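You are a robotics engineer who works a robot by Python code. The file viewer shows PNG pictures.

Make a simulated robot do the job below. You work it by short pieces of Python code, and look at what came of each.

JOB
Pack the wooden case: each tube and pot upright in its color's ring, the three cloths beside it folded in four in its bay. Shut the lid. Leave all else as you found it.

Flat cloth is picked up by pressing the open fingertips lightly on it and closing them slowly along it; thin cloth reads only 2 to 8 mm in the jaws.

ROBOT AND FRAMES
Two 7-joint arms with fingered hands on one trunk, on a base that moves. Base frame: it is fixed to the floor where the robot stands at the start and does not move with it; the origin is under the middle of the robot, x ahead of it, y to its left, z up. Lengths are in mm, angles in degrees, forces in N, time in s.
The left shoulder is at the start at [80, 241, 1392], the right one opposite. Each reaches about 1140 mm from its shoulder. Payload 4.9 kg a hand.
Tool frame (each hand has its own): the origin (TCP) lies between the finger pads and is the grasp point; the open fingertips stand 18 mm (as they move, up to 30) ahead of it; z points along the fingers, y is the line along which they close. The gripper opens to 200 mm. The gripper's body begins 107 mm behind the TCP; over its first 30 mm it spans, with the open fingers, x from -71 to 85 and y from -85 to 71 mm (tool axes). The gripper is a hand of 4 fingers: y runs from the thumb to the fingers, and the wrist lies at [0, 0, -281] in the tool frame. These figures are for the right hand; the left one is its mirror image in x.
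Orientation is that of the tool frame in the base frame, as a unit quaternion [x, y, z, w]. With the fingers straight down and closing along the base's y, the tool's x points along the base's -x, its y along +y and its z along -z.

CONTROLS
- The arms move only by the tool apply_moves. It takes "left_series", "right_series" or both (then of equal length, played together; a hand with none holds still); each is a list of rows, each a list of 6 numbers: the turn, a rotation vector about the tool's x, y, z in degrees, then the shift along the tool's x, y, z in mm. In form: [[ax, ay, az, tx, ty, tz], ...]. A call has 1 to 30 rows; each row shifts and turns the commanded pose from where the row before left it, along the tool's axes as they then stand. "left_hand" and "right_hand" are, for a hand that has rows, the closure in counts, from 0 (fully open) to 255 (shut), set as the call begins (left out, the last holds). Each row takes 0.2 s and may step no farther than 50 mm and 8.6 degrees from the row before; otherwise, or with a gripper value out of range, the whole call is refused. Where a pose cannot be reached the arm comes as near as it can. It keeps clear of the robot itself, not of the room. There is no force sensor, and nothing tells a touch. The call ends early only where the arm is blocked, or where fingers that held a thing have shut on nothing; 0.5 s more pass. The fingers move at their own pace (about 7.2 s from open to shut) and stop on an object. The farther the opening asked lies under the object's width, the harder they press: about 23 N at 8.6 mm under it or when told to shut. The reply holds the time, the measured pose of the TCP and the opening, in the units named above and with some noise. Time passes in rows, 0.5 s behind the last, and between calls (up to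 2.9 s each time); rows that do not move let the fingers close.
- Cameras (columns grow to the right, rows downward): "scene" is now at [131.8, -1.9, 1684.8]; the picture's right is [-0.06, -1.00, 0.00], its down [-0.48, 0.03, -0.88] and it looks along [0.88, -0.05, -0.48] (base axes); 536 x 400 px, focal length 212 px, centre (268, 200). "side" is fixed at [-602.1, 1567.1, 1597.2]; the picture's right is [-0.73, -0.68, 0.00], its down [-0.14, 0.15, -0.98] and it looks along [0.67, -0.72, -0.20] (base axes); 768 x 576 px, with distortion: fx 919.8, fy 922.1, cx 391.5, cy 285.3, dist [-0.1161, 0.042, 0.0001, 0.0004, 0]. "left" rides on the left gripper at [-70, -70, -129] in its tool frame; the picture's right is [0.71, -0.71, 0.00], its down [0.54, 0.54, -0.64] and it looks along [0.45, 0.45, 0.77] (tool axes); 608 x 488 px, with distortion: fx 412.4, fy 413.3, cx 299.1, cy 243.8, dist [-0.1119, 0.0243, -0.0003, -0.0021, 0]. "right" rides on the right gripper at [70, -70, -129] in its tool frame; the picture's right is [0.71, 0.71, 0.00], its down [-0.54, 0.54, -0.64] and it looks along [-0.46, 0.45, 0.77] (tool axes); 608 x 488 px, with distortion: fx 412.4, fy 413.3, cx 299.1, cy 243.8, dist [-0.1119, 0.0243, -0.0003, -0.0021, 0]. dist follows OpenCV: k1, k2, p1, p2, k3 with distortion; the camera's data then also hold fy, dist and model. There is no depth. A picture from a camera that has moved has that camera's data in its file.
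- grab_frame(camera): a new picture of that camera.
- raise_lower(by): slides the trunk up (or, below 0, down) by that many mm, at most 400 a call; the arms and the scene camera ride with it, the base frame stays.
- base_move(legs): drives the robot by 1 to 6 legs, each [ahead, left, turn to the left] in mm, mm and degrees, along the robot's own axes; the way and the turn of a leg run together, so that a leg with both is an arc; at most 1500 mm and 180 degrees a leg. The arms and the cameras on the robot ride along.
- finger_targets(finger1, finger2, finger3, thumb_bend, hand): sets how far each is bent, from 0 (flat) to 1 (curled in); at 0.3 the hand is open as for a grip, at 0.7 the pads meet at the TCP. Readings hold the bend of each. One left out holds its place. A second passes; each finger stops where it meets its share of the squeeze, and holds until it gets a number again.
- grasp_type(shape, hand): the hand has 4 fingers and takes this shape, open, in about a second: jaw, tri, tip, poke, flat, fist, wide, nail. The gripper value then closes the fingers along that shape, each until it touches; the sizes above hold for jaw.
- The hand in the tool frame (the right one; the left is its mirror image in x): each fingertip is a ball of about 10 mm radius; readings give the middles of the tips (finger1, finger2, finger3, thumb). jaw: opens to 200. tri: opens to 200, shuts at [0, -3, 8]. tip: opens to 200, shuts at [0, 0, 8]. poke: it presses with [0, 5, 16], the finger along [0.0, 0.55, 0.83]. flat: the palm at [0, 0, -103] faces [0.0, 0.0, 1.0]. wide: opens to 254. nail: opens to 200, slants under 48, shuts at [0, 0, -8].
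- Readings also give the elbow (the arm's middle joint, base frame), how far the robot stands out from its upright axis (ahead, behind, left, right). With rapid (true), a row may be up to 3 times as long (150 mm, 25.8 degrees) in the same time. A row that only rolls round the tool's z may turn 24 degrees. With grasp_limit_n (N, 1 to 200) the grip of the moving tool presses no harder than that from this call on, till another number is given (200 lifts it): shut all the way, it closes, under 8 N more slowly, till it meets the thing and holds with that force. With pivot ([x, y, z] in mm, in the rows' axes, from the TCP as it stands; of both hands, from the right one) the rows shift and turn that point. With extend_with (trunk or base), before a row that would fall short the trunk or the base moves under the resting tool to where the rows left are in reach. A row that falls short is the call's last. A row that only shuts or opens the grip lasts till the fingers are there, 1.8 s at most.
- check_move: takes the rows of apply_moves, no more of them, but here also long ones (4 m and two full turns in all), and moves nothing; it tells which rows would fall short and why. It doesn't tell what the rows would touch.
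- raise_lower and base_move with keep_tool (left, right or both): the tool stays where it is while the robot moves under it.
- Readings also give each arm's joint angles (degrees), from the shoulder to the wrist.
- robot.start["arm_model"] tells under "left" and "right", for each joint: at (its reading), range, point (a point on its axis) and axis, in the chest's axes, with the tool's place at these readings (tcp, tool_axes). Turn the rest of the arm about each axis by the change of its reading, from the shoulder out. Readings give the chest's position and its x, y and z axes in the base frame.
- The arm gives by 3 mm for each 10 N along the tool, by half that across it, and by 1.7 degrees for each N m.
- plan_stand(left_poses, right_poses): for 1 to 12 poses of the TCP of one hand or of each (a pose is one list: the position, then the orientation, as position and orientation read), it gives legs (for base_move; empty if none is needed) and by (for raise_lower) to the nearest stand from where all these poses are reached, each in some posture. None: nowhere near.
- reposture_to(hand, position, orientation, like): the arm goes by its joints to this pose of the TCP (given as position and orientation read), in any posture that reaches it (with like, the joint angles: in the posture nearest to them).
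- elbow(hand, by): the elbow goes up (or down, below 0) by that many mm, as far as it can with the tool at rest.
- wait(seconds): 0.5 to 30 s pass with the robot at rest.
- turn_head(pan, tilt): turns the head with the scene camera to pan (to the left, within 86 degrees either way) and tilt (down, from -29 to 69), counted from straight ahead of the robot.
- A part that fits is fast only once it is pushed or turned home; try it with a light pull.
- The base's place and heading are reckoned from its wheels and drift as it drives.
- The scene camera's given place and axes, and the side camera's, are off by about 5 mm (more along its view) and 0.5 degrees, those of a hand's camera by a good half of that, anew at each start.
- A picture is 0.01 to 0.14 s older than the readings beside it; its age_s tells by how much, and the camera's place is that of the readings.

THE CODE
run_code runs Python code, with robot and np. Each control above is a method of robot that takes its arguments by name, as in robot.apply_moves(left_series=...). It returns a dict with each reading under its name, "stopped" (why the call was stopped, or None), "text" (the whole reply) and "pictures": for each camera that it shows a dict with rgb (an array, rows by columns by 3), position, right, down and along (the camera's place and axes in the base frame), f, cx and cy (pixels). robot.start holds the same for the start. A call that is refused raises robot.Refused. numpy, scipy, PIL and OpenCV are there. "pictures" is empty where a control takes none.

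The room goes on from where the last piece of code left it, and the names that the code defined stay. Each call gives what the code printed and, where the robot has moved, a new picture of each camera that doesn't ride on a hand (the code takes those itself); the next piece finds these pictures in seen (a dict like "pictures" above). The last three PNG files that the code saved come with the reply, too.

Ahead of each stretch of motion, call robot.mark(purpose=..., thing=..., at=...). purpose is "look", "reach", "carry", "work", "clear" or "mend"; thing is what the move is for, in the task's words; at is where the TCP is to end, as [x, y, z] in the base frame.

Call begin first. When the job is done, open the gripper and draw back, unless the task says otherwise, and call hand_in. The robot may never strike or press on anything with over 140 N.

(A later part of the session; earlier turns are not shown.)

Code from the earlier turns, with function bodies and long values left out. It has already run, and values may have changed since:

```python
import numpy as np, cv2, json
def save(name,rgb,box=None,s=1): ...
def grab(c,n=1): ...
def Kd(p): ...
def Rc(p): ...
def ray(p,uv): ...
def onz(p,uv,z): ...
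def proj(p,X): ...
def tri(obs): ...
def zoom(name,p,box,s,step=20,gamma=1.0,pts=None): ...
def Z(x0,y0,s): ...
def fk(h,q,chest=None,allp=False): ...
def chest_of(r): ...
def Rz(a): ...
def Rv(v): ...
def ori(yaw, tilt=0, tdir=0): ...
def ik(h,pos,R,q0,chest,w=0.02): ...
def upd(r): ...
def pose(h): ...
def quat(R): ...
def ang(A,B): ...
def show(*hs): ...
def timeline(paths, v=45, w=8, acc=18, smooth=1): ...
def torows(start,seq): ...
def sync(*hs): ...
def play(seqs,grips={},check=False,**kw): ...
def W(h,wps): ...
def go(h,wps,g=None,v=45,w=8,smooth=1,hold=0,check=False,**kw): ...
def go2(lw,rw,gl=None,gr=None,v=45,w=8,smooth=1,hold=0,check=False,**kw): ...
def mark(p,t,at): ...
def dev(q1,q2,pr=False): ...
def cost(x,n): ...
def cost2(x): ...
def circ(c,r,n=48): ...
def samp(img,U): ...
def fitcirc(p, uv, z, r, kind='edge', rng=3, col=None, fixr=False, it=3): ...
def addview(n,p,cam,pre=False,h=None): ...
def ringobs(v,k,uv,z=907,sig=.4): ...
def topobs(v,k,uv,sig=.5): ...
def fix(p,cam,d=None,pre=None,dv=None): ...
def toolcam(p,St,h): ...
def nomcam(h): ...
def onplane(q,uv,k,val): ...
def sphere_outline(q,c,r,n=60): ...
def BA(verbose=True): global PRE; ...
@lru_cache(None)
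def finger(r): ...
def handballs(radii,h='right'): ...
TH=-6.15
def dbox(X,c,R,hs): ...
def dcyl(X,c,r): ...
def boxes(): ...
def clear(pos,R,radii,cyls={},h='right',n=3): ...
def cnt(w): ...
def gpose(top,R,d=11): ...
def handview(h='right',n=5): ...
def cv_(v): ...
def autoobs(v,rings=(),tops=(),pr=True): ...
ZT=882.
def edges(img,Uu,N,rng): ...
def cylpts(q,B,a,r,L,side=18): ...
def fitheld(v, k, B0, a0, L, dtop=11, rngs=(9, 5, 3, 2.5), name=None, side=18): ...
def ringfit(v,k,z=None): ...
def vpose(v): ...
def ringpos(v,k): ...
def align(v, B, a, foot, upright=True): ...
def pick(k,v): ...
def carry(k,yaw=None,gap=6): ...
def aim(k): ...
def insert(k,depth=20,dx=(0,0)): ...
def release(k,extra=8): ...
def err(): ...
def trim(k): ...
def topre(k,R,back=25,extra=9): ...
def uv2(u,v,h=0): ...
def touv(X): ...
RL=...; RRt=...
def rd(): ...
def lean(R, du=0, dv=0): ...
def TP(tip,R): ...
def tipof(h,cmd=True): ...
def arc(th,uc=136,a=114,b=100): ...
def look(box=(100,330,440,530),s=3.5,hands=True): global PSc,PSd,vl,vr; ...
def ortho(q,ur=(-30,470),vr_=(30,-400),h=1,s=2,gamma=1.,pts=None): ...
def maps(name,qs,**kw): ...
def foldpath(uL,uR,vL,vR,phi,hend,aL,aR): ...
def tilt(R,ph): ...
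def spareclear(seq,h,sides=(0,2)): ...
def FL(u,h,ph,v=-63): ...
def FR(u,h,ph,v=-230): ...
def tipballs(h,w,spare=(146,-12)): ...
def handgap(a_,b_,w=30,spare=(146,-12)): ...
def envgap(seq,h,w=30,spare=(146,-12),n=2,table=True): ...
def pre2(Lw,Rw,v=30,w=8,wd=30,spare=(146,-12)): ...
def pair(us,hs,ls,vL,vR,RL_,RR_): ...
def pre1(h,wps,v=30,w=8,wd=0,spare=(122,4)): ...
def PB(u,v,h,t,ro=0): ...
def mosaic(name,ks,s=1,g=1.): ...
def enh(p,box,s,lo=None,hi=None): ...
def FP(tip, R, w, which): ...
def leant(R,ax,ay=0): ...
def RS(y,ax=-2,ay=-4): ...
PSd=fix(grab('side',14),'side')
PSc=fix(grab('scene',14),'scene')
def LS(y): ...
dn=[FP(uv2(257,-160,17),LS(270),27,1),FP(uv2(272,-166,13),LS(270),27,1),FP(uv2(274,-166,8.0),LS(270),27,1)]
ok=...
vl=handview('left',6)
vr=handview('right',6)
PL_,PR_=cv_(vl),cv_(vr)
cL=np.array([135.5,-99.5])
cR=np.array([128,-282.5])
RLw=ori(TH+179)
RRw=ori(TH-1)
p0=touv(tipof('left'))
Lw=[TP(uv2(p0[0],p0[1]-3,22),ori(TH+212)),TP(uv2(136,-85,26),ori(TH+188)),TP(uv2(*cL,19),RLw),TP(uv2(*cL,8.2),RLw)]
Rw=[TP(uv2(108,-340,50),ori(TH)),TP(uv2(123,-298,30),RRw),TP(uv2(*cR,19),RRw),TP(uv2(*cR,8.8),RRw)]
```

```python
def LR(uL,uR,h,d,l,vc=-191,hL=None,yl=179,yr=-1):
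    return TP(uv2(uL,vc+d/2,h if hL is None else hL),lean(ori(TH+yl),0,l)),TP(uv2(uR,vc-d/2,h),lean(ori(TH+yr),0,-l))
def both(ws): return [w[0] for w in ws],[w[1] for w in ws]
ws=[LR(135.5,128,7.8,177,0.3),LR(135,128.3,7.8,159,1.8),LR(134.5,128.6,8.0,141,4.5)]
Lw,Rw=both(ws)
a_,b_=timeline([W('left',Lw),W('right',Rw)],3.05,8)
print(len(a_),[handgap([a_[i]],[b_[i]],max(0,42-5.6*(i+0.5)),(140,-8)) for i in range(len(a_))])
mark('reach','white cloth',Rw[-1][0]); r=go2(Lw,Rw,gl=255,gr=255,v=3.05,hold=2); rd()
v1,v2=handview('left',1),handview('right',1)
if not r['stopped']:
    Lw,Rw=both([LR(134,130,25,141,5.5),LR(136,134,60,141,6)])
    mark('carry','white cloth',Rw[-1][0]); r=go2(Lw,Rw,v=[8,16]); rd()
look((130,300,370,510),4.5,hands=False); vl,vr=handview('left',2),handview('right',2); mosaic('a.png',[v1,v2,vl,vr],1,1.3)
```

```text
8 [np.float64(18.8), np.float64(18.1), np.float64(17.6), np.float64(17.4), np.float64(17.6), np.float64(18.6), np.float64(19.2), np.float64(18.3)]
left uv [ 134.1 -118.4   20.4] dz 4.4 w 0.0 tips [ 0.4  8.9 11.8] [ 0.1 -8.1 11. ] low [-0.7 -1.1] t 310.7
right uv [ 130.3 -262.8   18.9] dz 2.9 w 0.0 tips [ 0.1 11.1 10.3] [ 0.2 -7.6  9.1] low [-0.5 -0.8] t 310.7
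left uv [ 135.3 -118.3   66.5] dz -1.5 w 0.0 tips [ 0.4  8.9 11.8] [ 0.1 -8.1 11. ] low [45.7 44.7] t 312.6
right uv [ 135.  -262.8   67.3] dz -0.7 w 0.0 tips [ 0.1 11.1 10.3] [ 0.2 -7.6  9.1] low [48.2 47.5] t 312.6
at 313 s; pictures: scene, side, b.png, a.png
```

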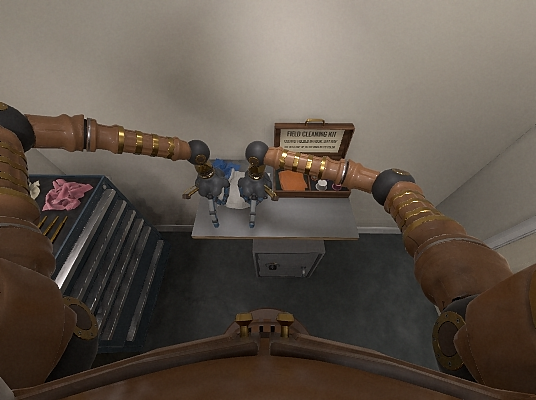

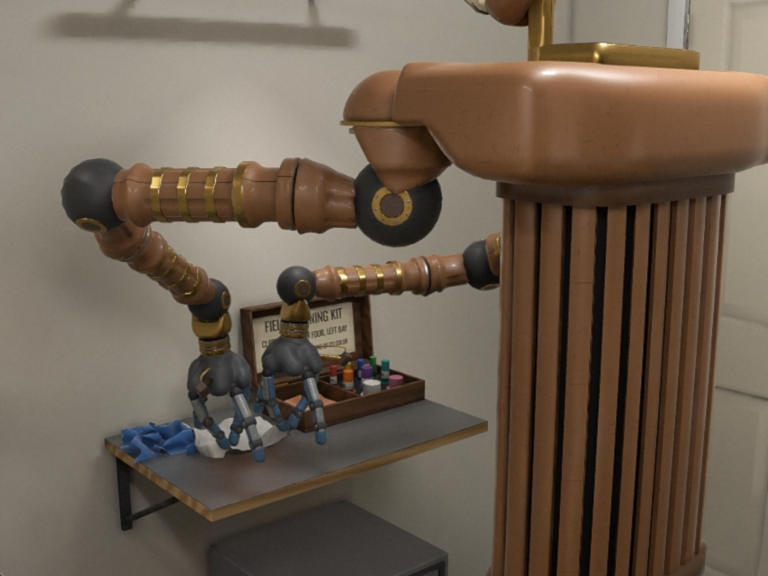

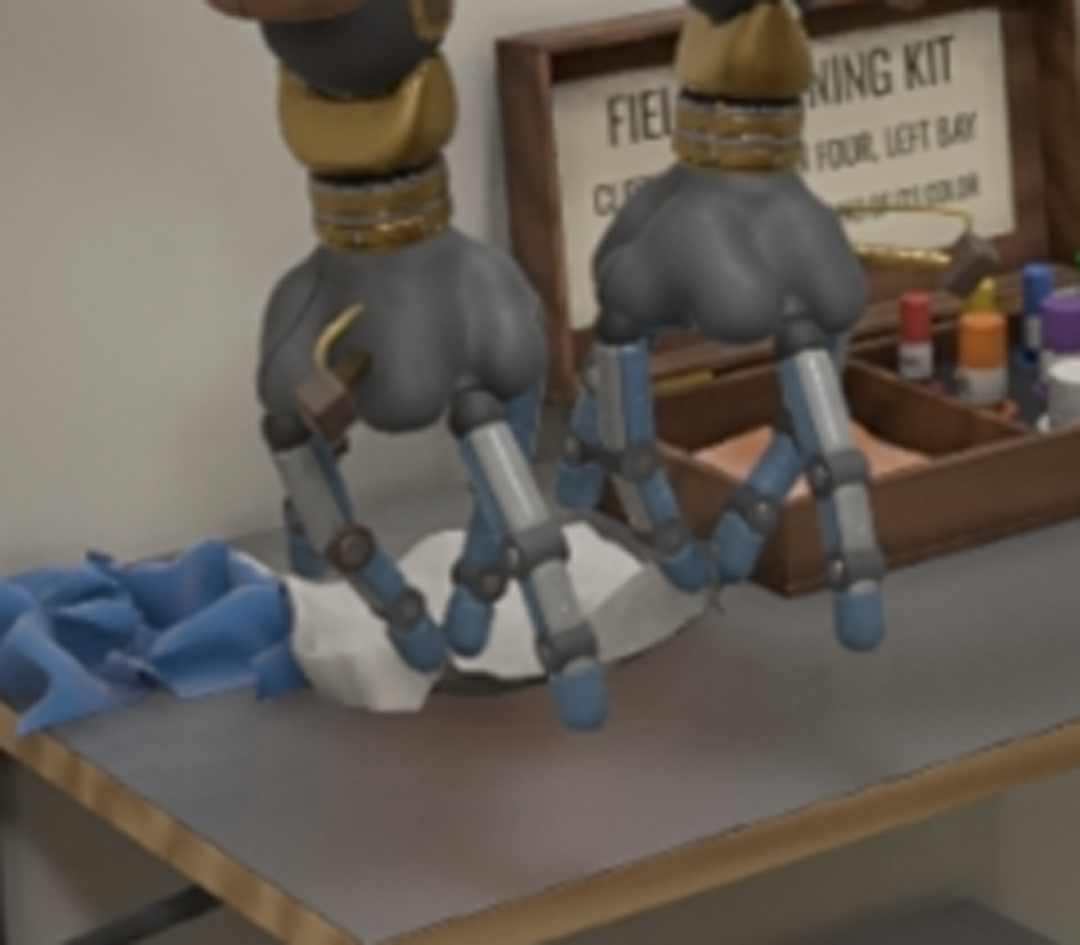

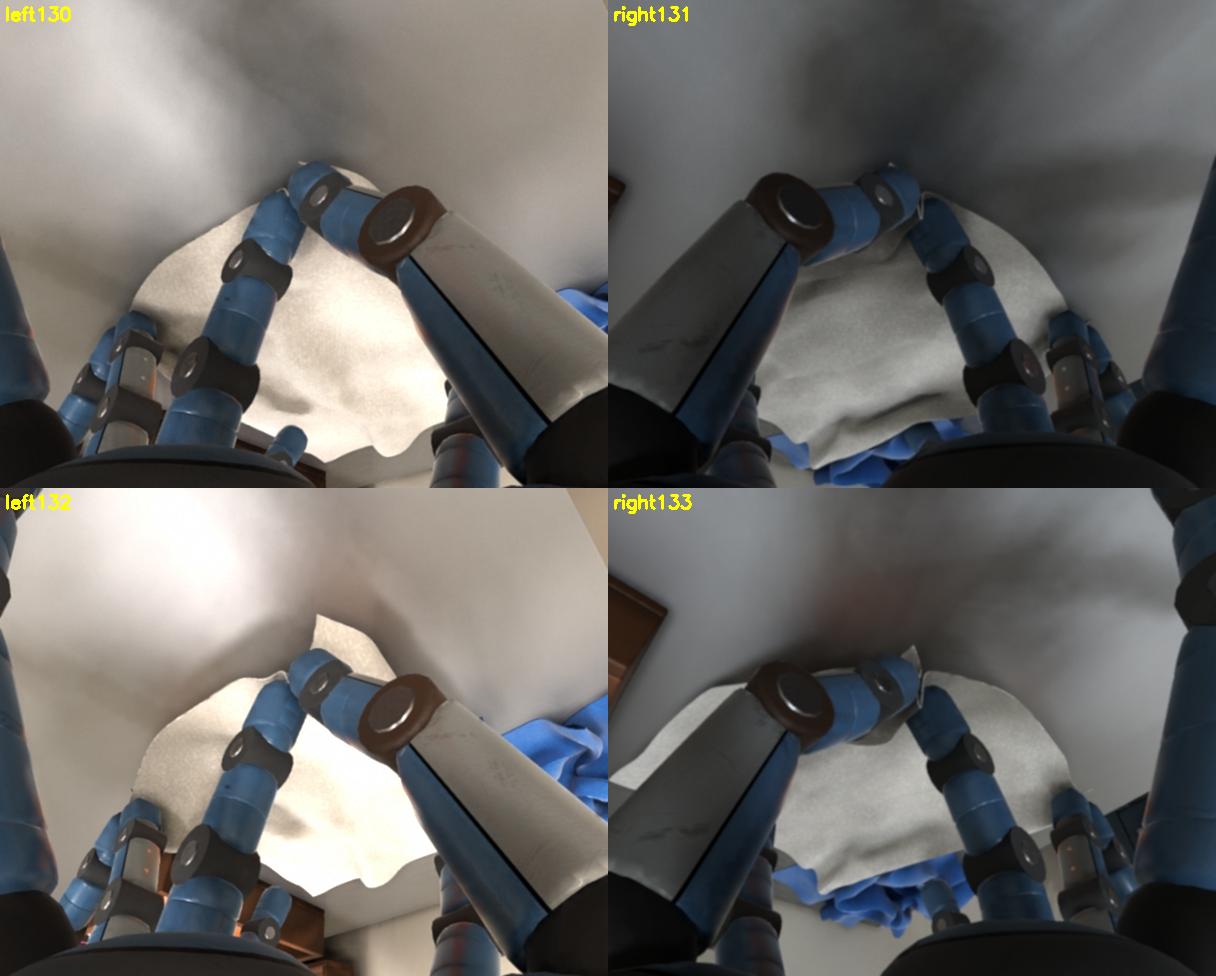

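```python
Lw,Rw=both([LR(132,132,120,156,3,yl=180,yr=0),LR(100,100,205,161,2,yl=180,yr=0),LR(50,50,262,162,2,yl=180,yr=0),LR(25,25,272,162,2,yl=180,yr=0)])
if pre2(Lw,Rw,v=[26,28,22,10],w=8,wd=0,spare=(116,6)):
    mark('work','white cloth',Rw[-1][0]); r=go2(Lw,Rw,v=[26,28,22,10]); rd()
look((130,250,370,530),3.6,hands=False); vl,vr=handview('left',1),handview('right',1); mosaic('a.png',[vl,vr],1,1.3)
zoom('c.png',PSc,(180,150,310,260),7,20,1.)
```

```text
hands 25.5 L [('shelf', 62.6), ('wall', 199.5)] R [('shelf', 62.6), ('left', 80.7)]
13 ['every row is in reach']
left uv [  25.8 -108.9  279.3] dz -0.7 w 0.0 tips [ 0.4  8.9 11.8] [ 0.1 -8.1 11. ] low [257.8 258.1] t 315.7
right uv [  25.6 -270.6  279.4] dz -0.6 w 0.0 tips [ 0.1 11.1 10.3] [ 0.2 -7.6  9.1] low [259.5 260. ] t 315.7
at 317 s; pictures: scene, side, b.png, a.png, c.png
```

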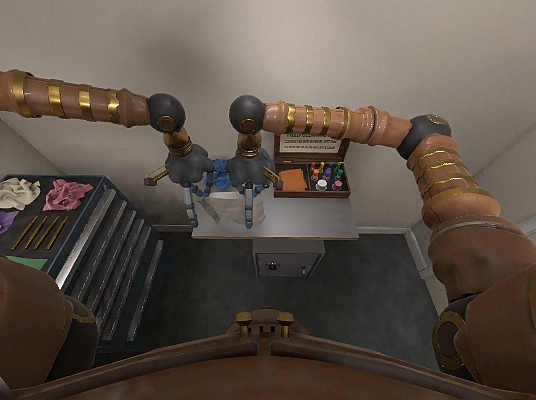

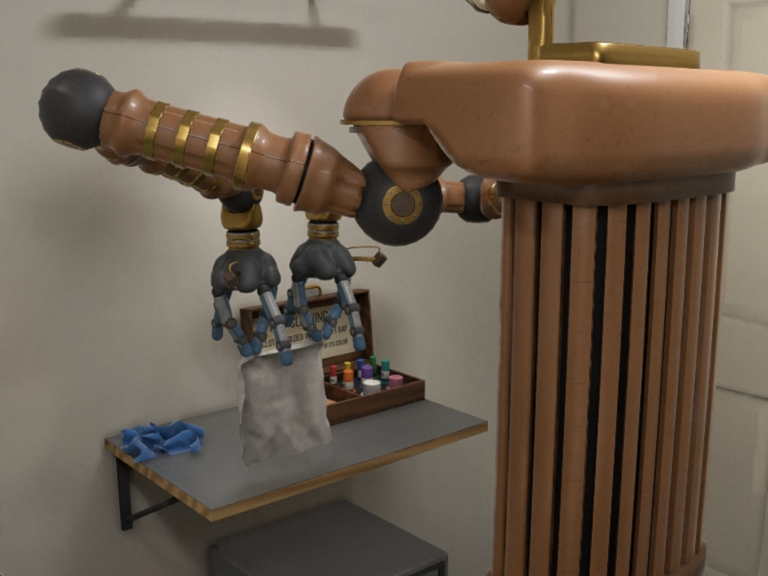

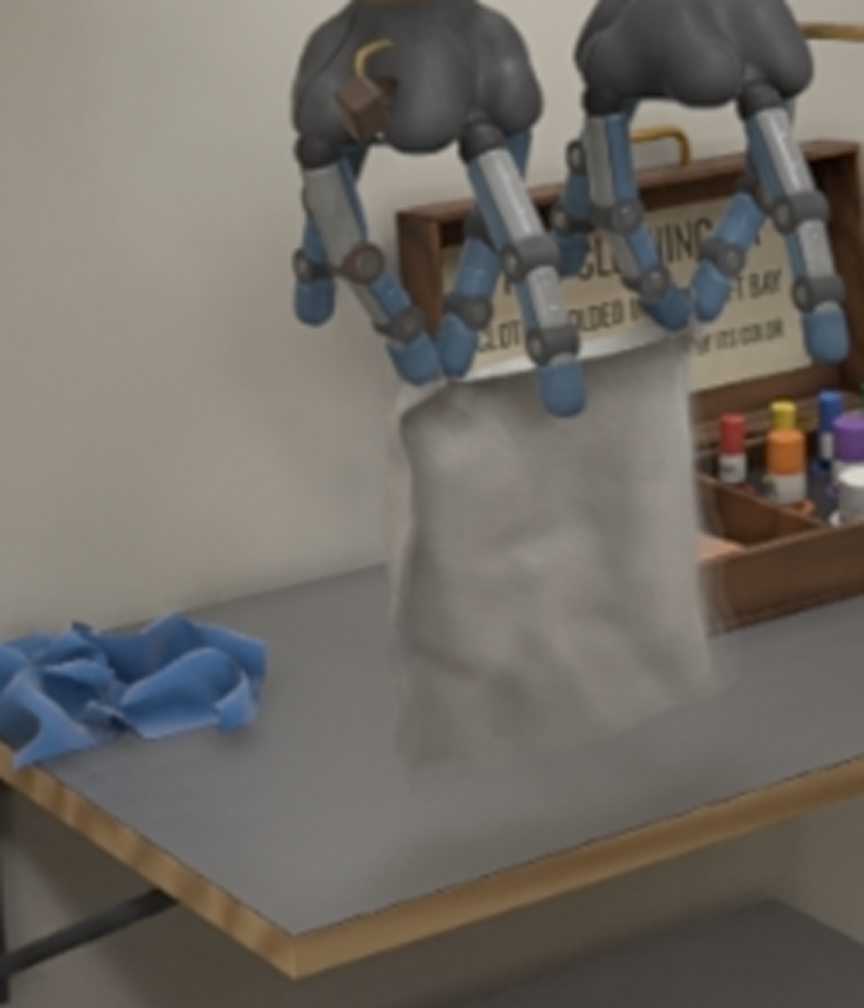

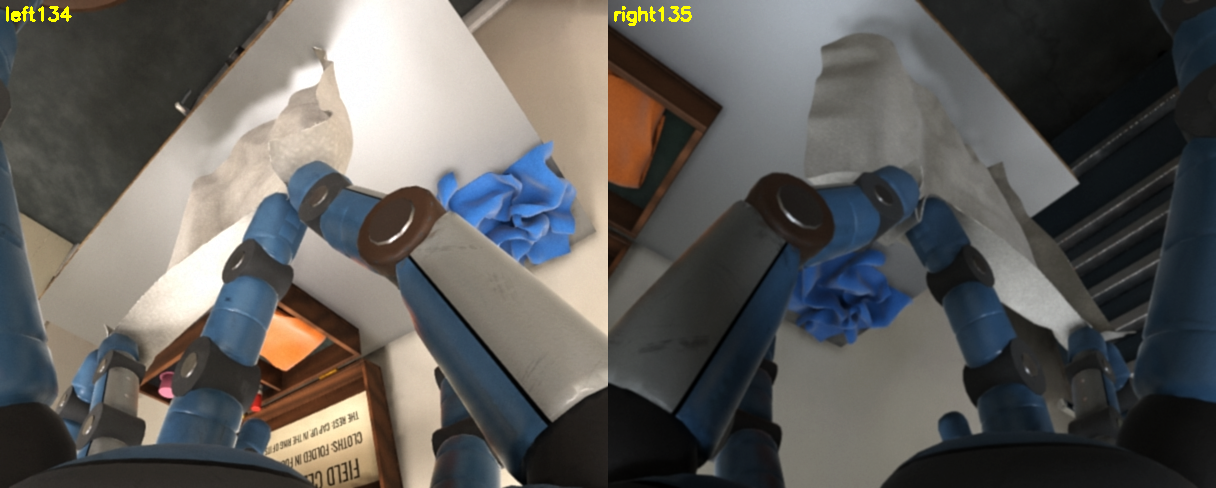

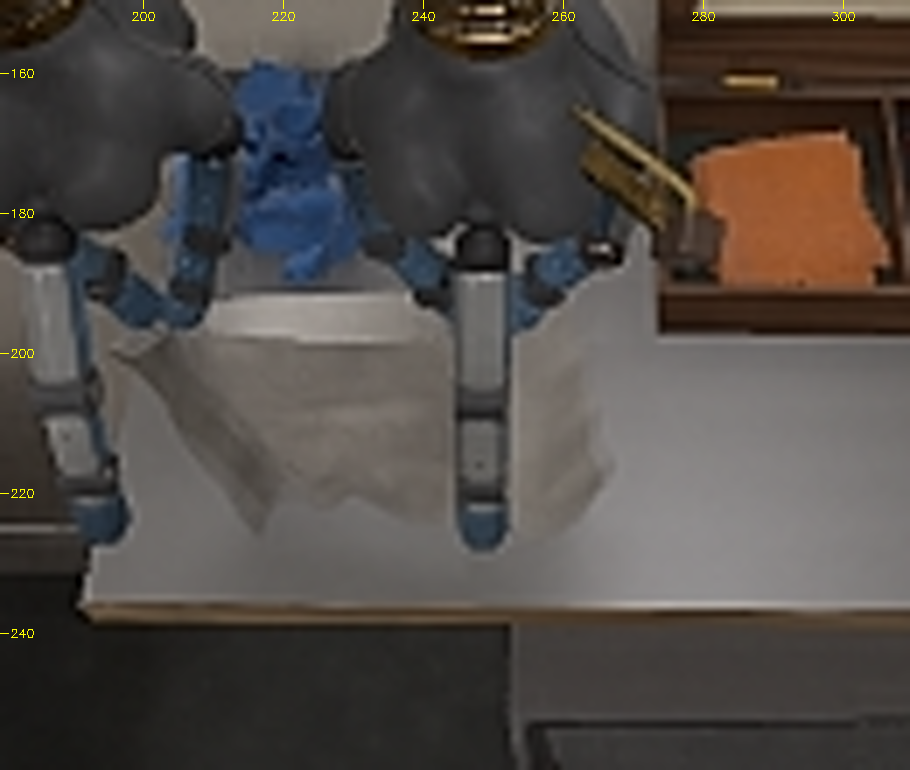

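```python
look((200,320,360,500),5.5,hands=False); vl,vr=handview('left',3),handview('right',3)
b=(140,20,400,300); zoom('a.png',enh(cv_(vl),b,1),b,3.5,20,1.5)
b=(170,0,440,300); zoom('c.png',enh(cv_(vr),b,1),b,3.5,20,1.0)
```

```text
at 322 s; pictures: b.png, a.png, c.png
```

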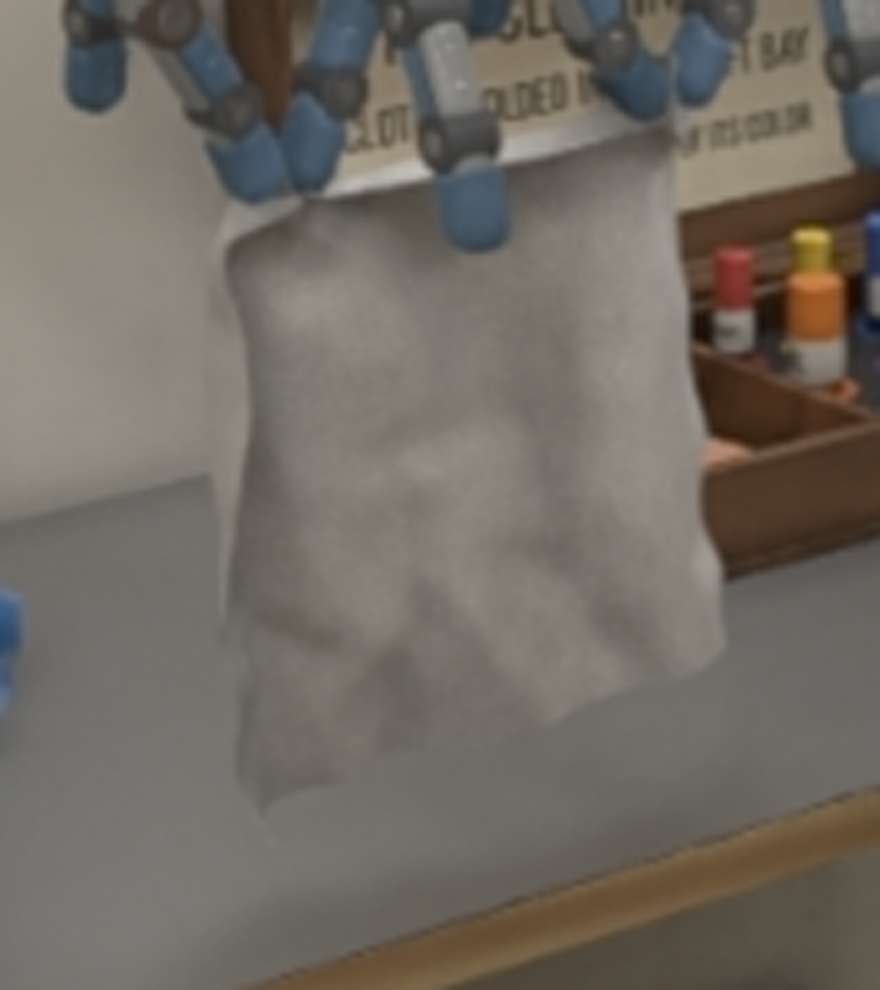

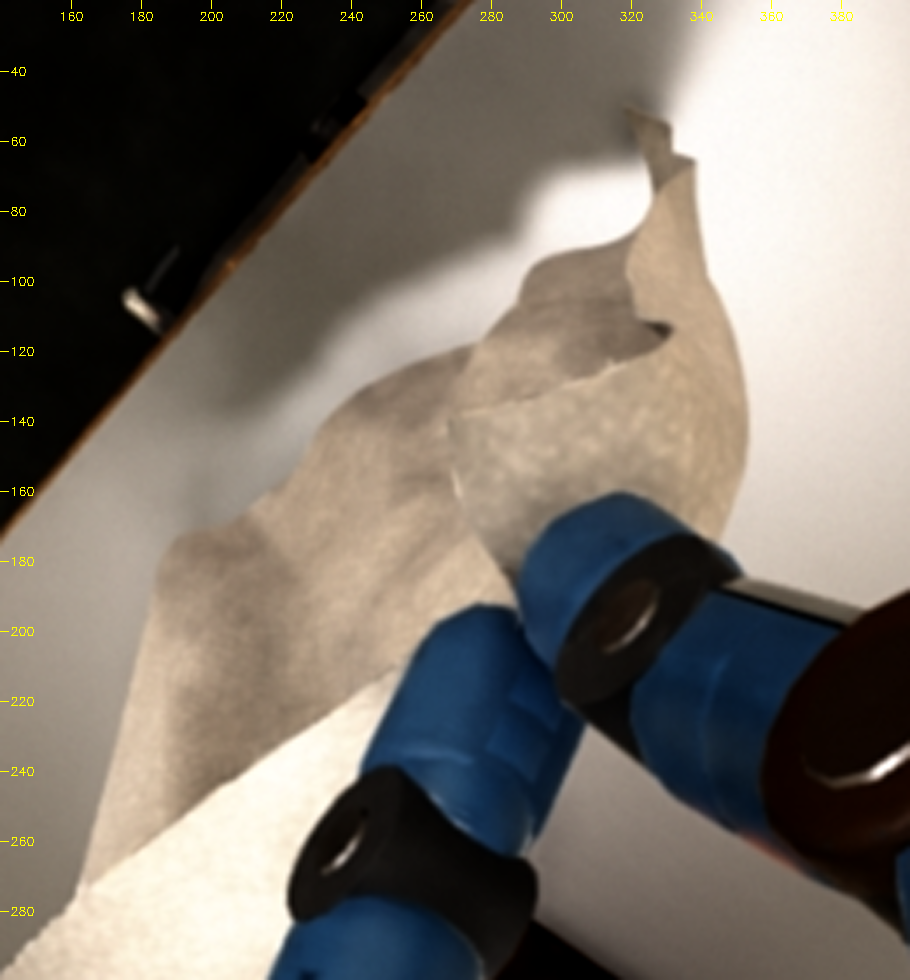

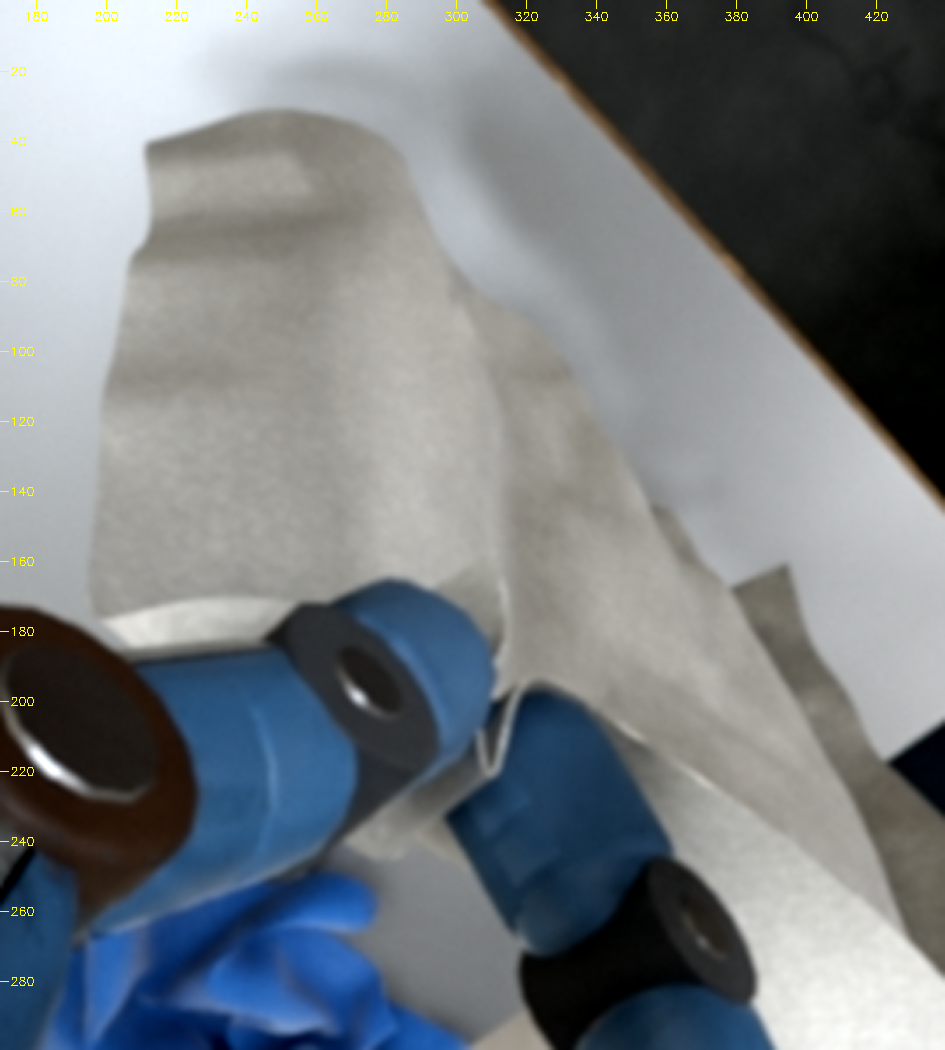

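```python
PL_,PR_=cv_(vl),cv_(vr)
X,e=tri([(PL_,(319,50)),(PR_,(395,161)),(PSd,(247.7,467.5))]); print('BL',touv(X),e)
for h in (20,30,40): print(h,[touv(onz(PR_,px,ZT+h)).round(0)[:2].tolist() for px in [(211,41),(245,31),(280,40),(300,80),(325,95)]],[touv(onz(PL_,px,ZT+h)).round(0)[:2].tolist() for px in [(190,172),(220,158),(240,132),(275,118),(295,94),(320,86)]])
b=(190,180,285,240); zoom('a.png',enh(PSc,b,1),b,11,10,1.)
```

```text
BL [  37.8 -105.9   34.2] [2.3, 4.3, 4.3]
20 [[77.0, -319.0], [50.0, -302.0], [35.0, -275.0], [48.0, -237.0], [42.0, -209.0]] [[32.0, -294.0], [45.0, -257.0], [41.0, -219.0], [56.0, -182.0], [53.0, -151.0], [63.0, -129.0]]
30 [[74.0, -319.0], [48.0, -303.0], [33.0, -277.0], [46.0, -240.0], [40.0, -213.0]] [[31.0, -287.0], [43.0, -251.0], [39.0, -214.0], [53.0, -179.0], [50.0, -148.0], [61.0, -126.0]]
40 [[71.0, -320.0], [45.0, -304.0], [31.0, -278.0], [44.0, -242.0], [38.0, -216.0]] [[29.0, -281.0], [41.0, -245.0], [37.0, -209.0], [51.0, -175.0], [48.0, -145.0], [58.0, -124.0]]
at 322 s; pictures: a.png
```

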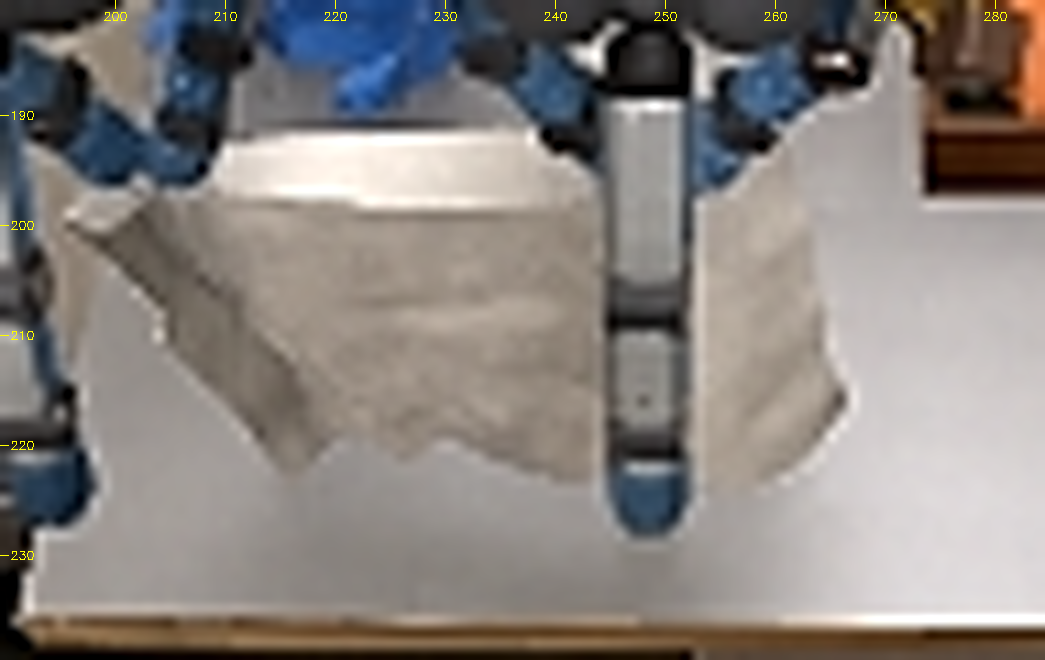

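```python
def LR2(u,h,d=162,l=2,vc=-191,du=0): return LR(u+du/2,u-du/2,h,d,l,vc,yl=180,yr=0)
Lw,Rw=both([LR2(34,248),LR2(72,212),LR2(125,165),LR2(178,118)])
if pre2(Lw,Rw,v=17,w=8,wd=0,spare=(116,6)):
    mark('work','white cloth',Rw[-1][0]); r=go2(Lw,Rw,v=17); rd()
look((150,340,370,520),5,hands=False); vl,vr=handview('left',2),handview('right',2); mosaic('a.png',[vl,vr],1,1.3)
maps('c.png',[PSc,cv_(vl),cv_(vr)],ur=(0,260),vr_=(-30,-350),h=1,s=1.5,gamma=1.3)
```

```text
hands 27.3 L [('shelf', 108.7), ('wall', 156.7)] R [('front', 92.1), ('left', 92.1)]
14 ['every row is in reach']
left uv [ 177.7 -109.1  124. ] dz -2.0 w 0.0 tips [ 1.6  9.9 12. ] [ 0.1 -8.1 11. ] low [102.3 102.7] t 328.3
right uv [ 178.9 -272.1  125.4] dz -0.6 w 0.0 tips [-0.2 11.   9.2] [ 0.2 -7.6  9.1] low [106.6 106. ] t 328.3
at 330 s; pictures: scene, side, b.png, a.png, c.png
```

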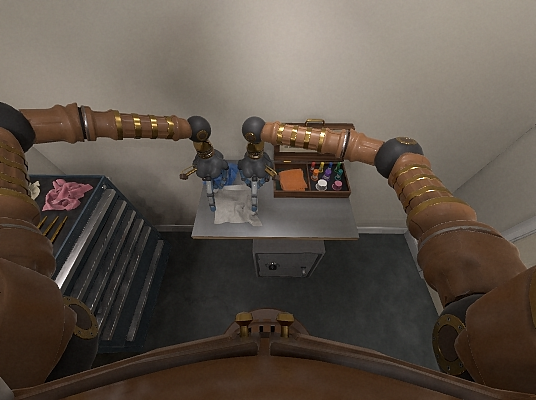

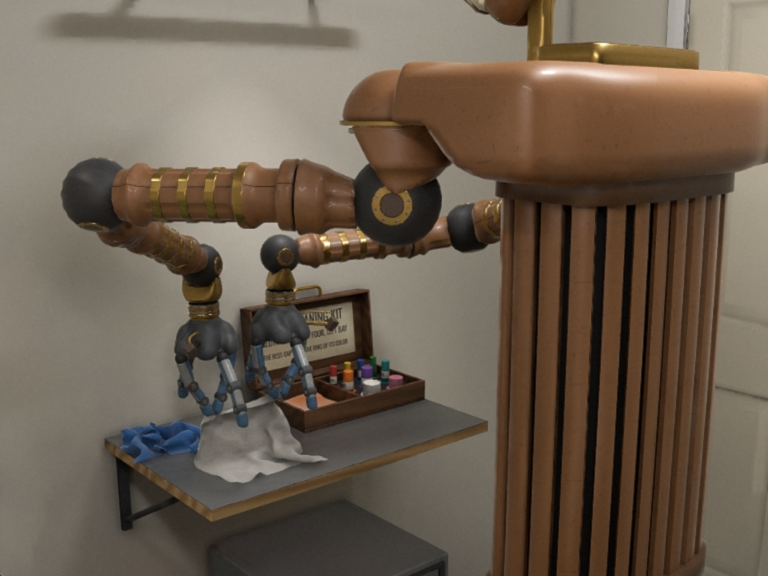

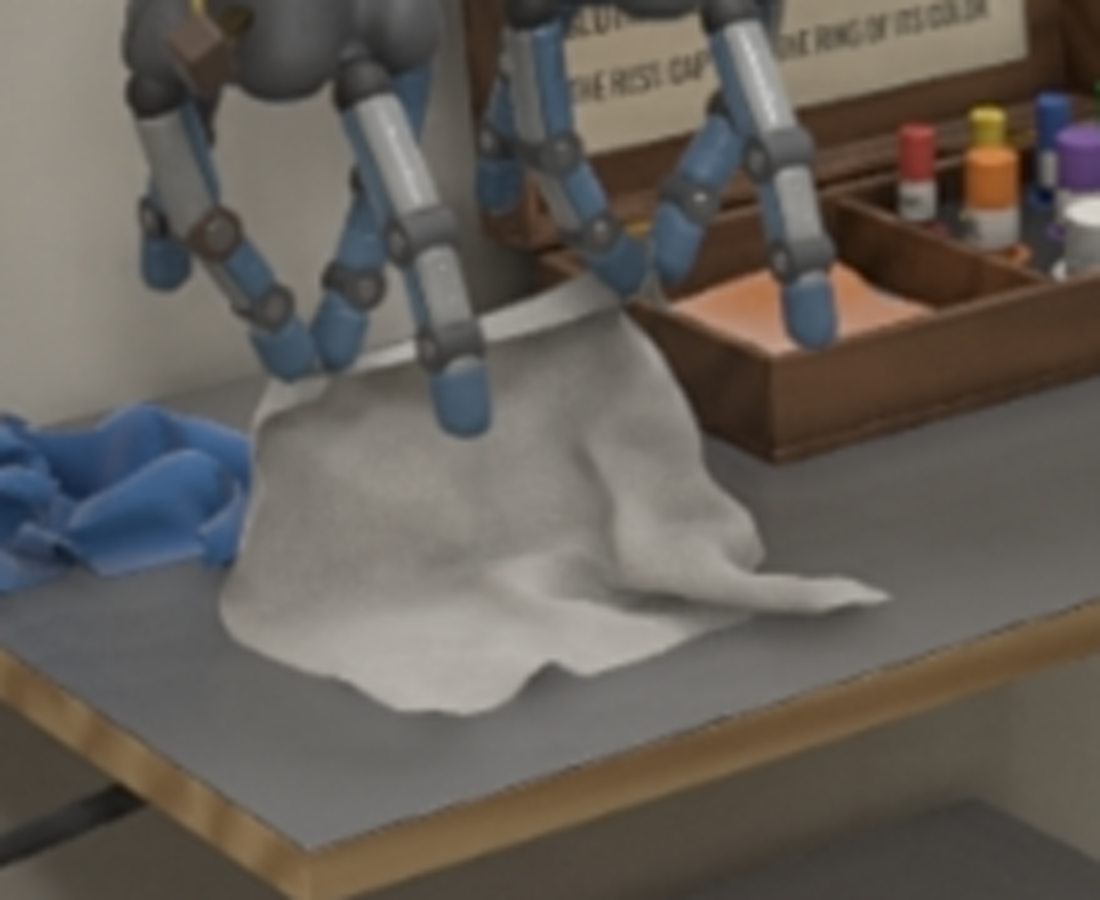

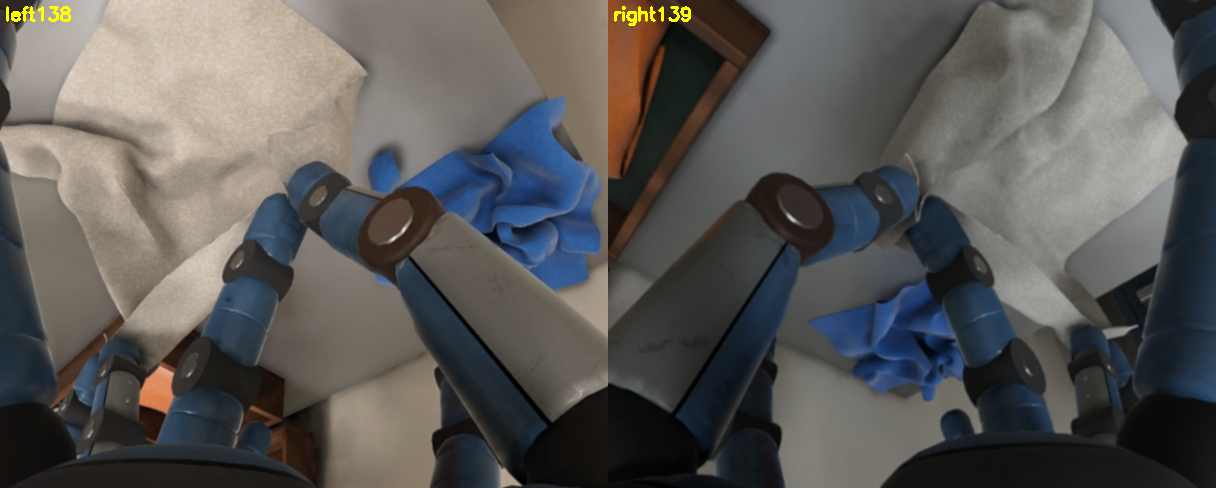

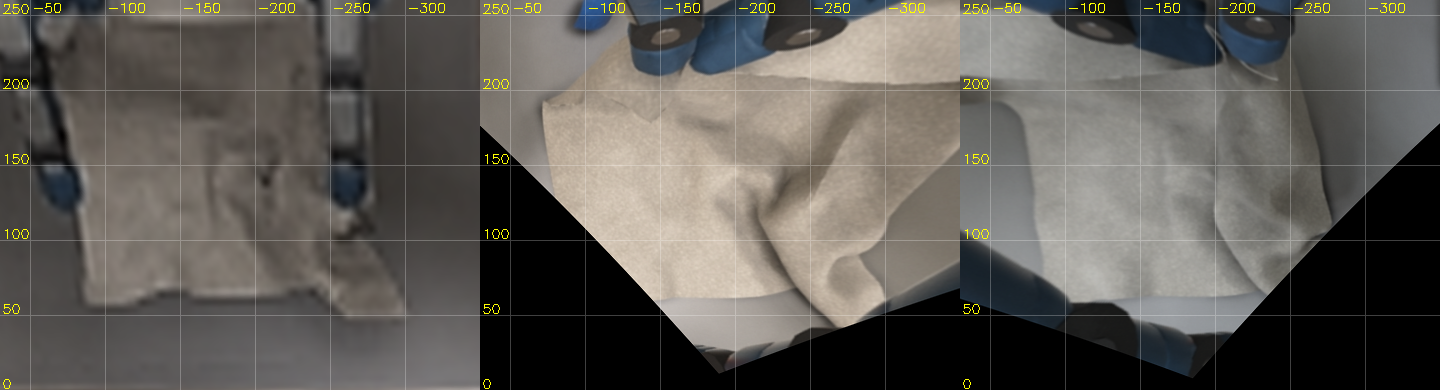

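```python
def LR3(u,h,yl=0,yr=0,d=162,l=2,vc=-191,du=0): return LR(u+du/2,u-du/2,h,d,l,vc,yl=180+yl,yr=yr)
Lw,Rw=both([LR3(105,195,0,-15),LR3(25,262,0,-32),LR3(-45,262,0,-38),LR3(-62,215,0,-38),LR3(-62,165,0,-38)])
if pre2(Lw,Rw,v=[26,26,22,20,18],w=8,wd=0,spare=(116,6)):
    mark('mend','white cloth',Rw[-1][0]); r=go2(Lw,Rw,v=[26,26,22,20,18]); rd()
look((180,340,400,570),4,hands=False); vl,vr=handview('left',1),handview('right',1); mosaic('a.png',[vl,vr],1,1.3)
b=(170,190,300,290); zoom('c.png',enh(PSc,b,1),b,7,10,1.)
```

```text
hands 27.4 L [('shelf', 117.8), ('wall', 165.4)] R [('left', 100.3), ('front', 101.2)]
18 ['every row is in reach']
left uv [ -62.1 -108.3  173.8] dz 0.8 w 0.0 tips [ 1.6  9.9 12. ] [-0.4 -7.  11. ] low [152.1 152.6] t 337.1
right uv [ -61.8 -270.4  172.6] dz -0.4 w 0.0 tips [ 1.4 11.   9.4] [ 0.2 -7.6  9.1] low [153.6 153.3] t 337.1
at 338 s; pictures: scene, side, b.png, a.png, c.png
```

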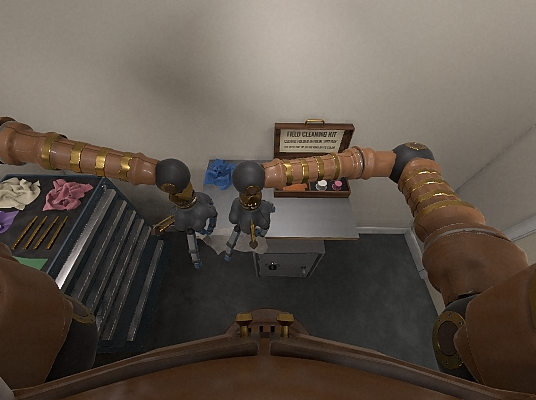

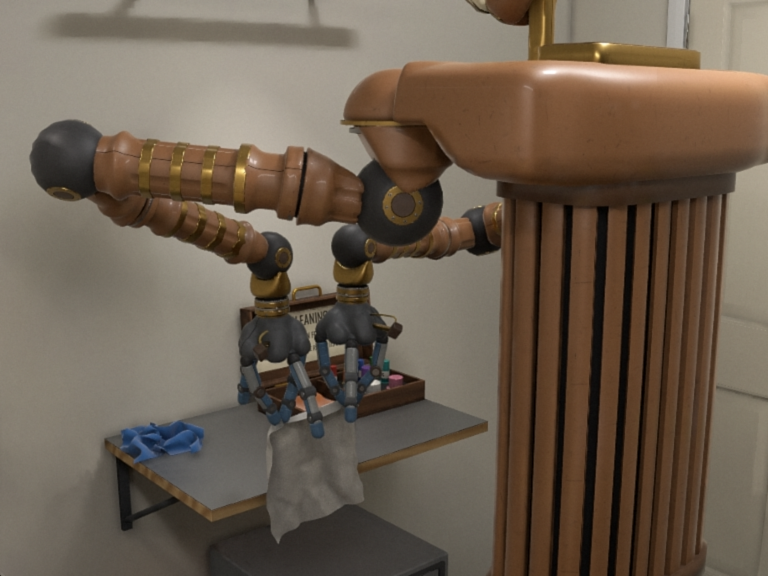

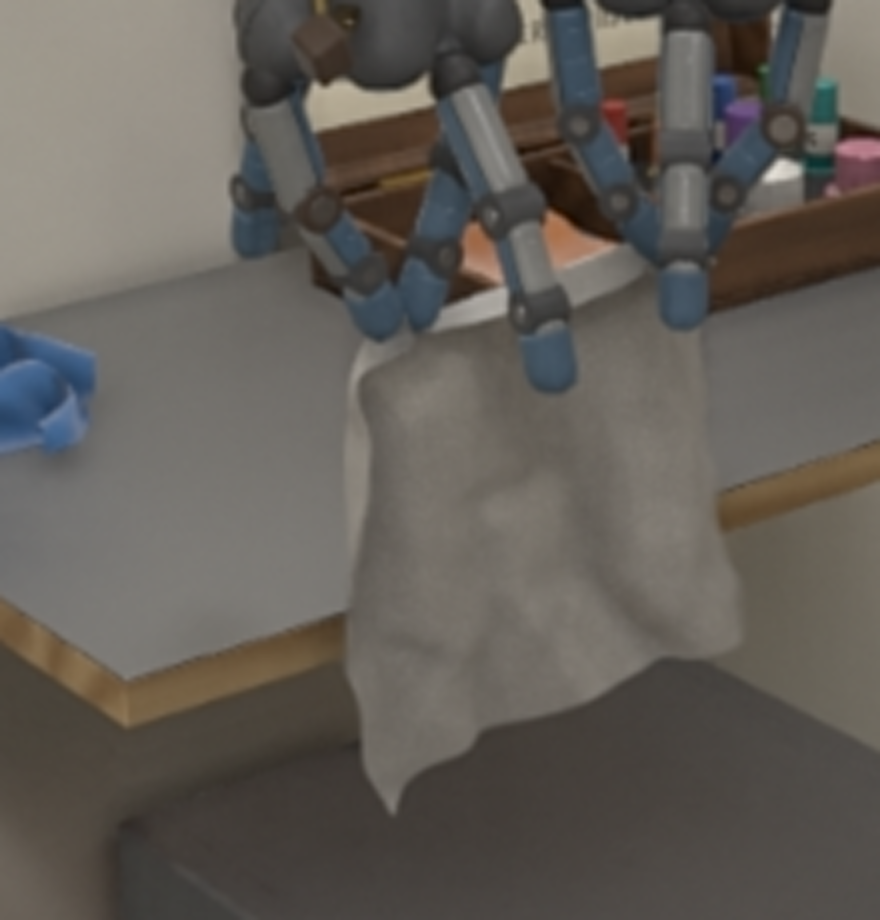

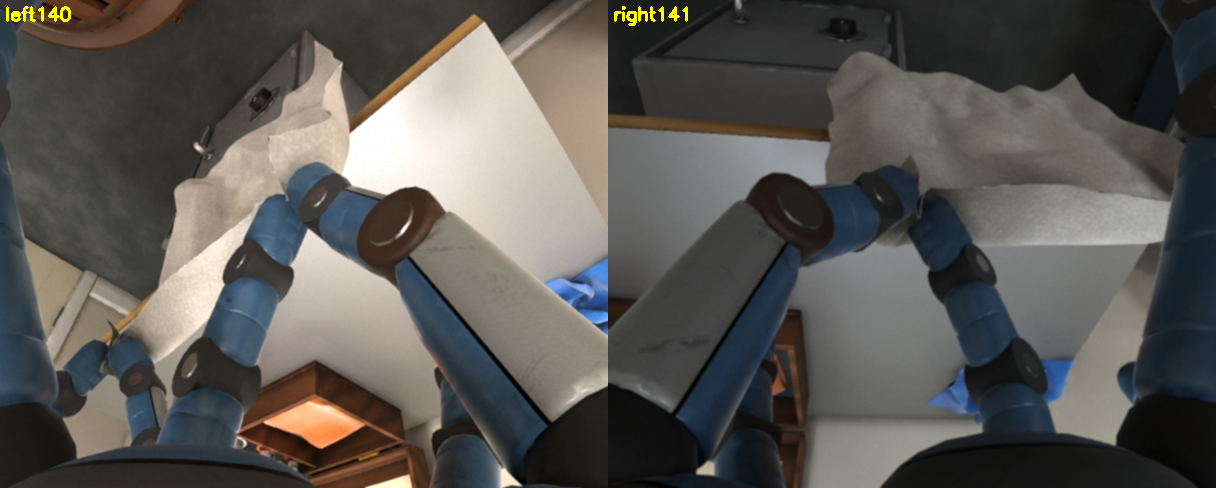

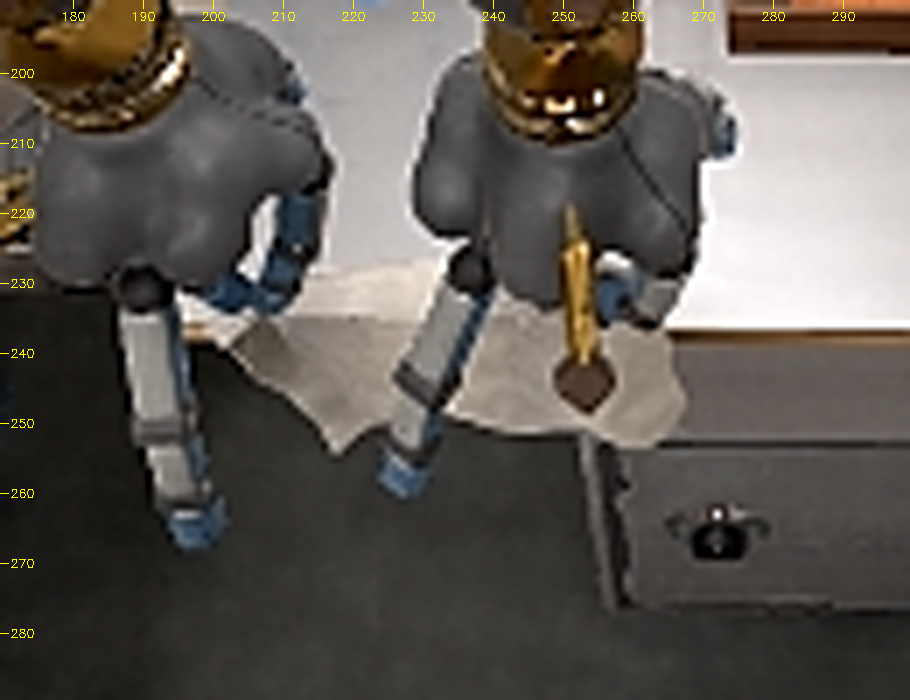

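```python
Lw,Rw=both([LR3(-52,100,0,-38),LR3(-10,72,0,-38),LR3(60,66,0,-38),LR3(150,72,0,-38),LR3(225,88,0,-38)])
if pre2(Lw,Rw,v=[22,20,20,20,20],w=8,wd=0,spare=(116,6)):
    mark('work','white cloth',Rw[-1][0]); r=go2(Lw,Rw,v=[22,20,20,20,20]); rd()
look((150,340,370,520),5,hands=False); vl,vr=handview('left',2),handview('right',2); mosaic('a.png',[vl,vr],1,1.3)
maps('c.png',[PSc,PSd],ur=(-10,260),vr_=(-30,-360),h=1,s=2,gamma=1.0)
```

```text
hands 28.0 L [('shelf', 57.0), ('wall', 109.7)] R [('left', 11.6), ('front', 11.6)]
19 ['every row is in reach']
left uv [ 224.2 -109.9   94.1] dz -1.9 w 0.0 tips [ 1.6  9.9 12. ] [-0.4 -7.  11. ] low [72.4 72.9] t 342.3
right uv [ 224.3 -271.2   96.6] dz 0.6 w 0.0 tips [ 1.4 11.   9.4] [ 0.2 -7.6  9.1] low [77.6 77.3] t 342.3
at 344 s; pictures: scene, side, b.png, a.png, c.png
```

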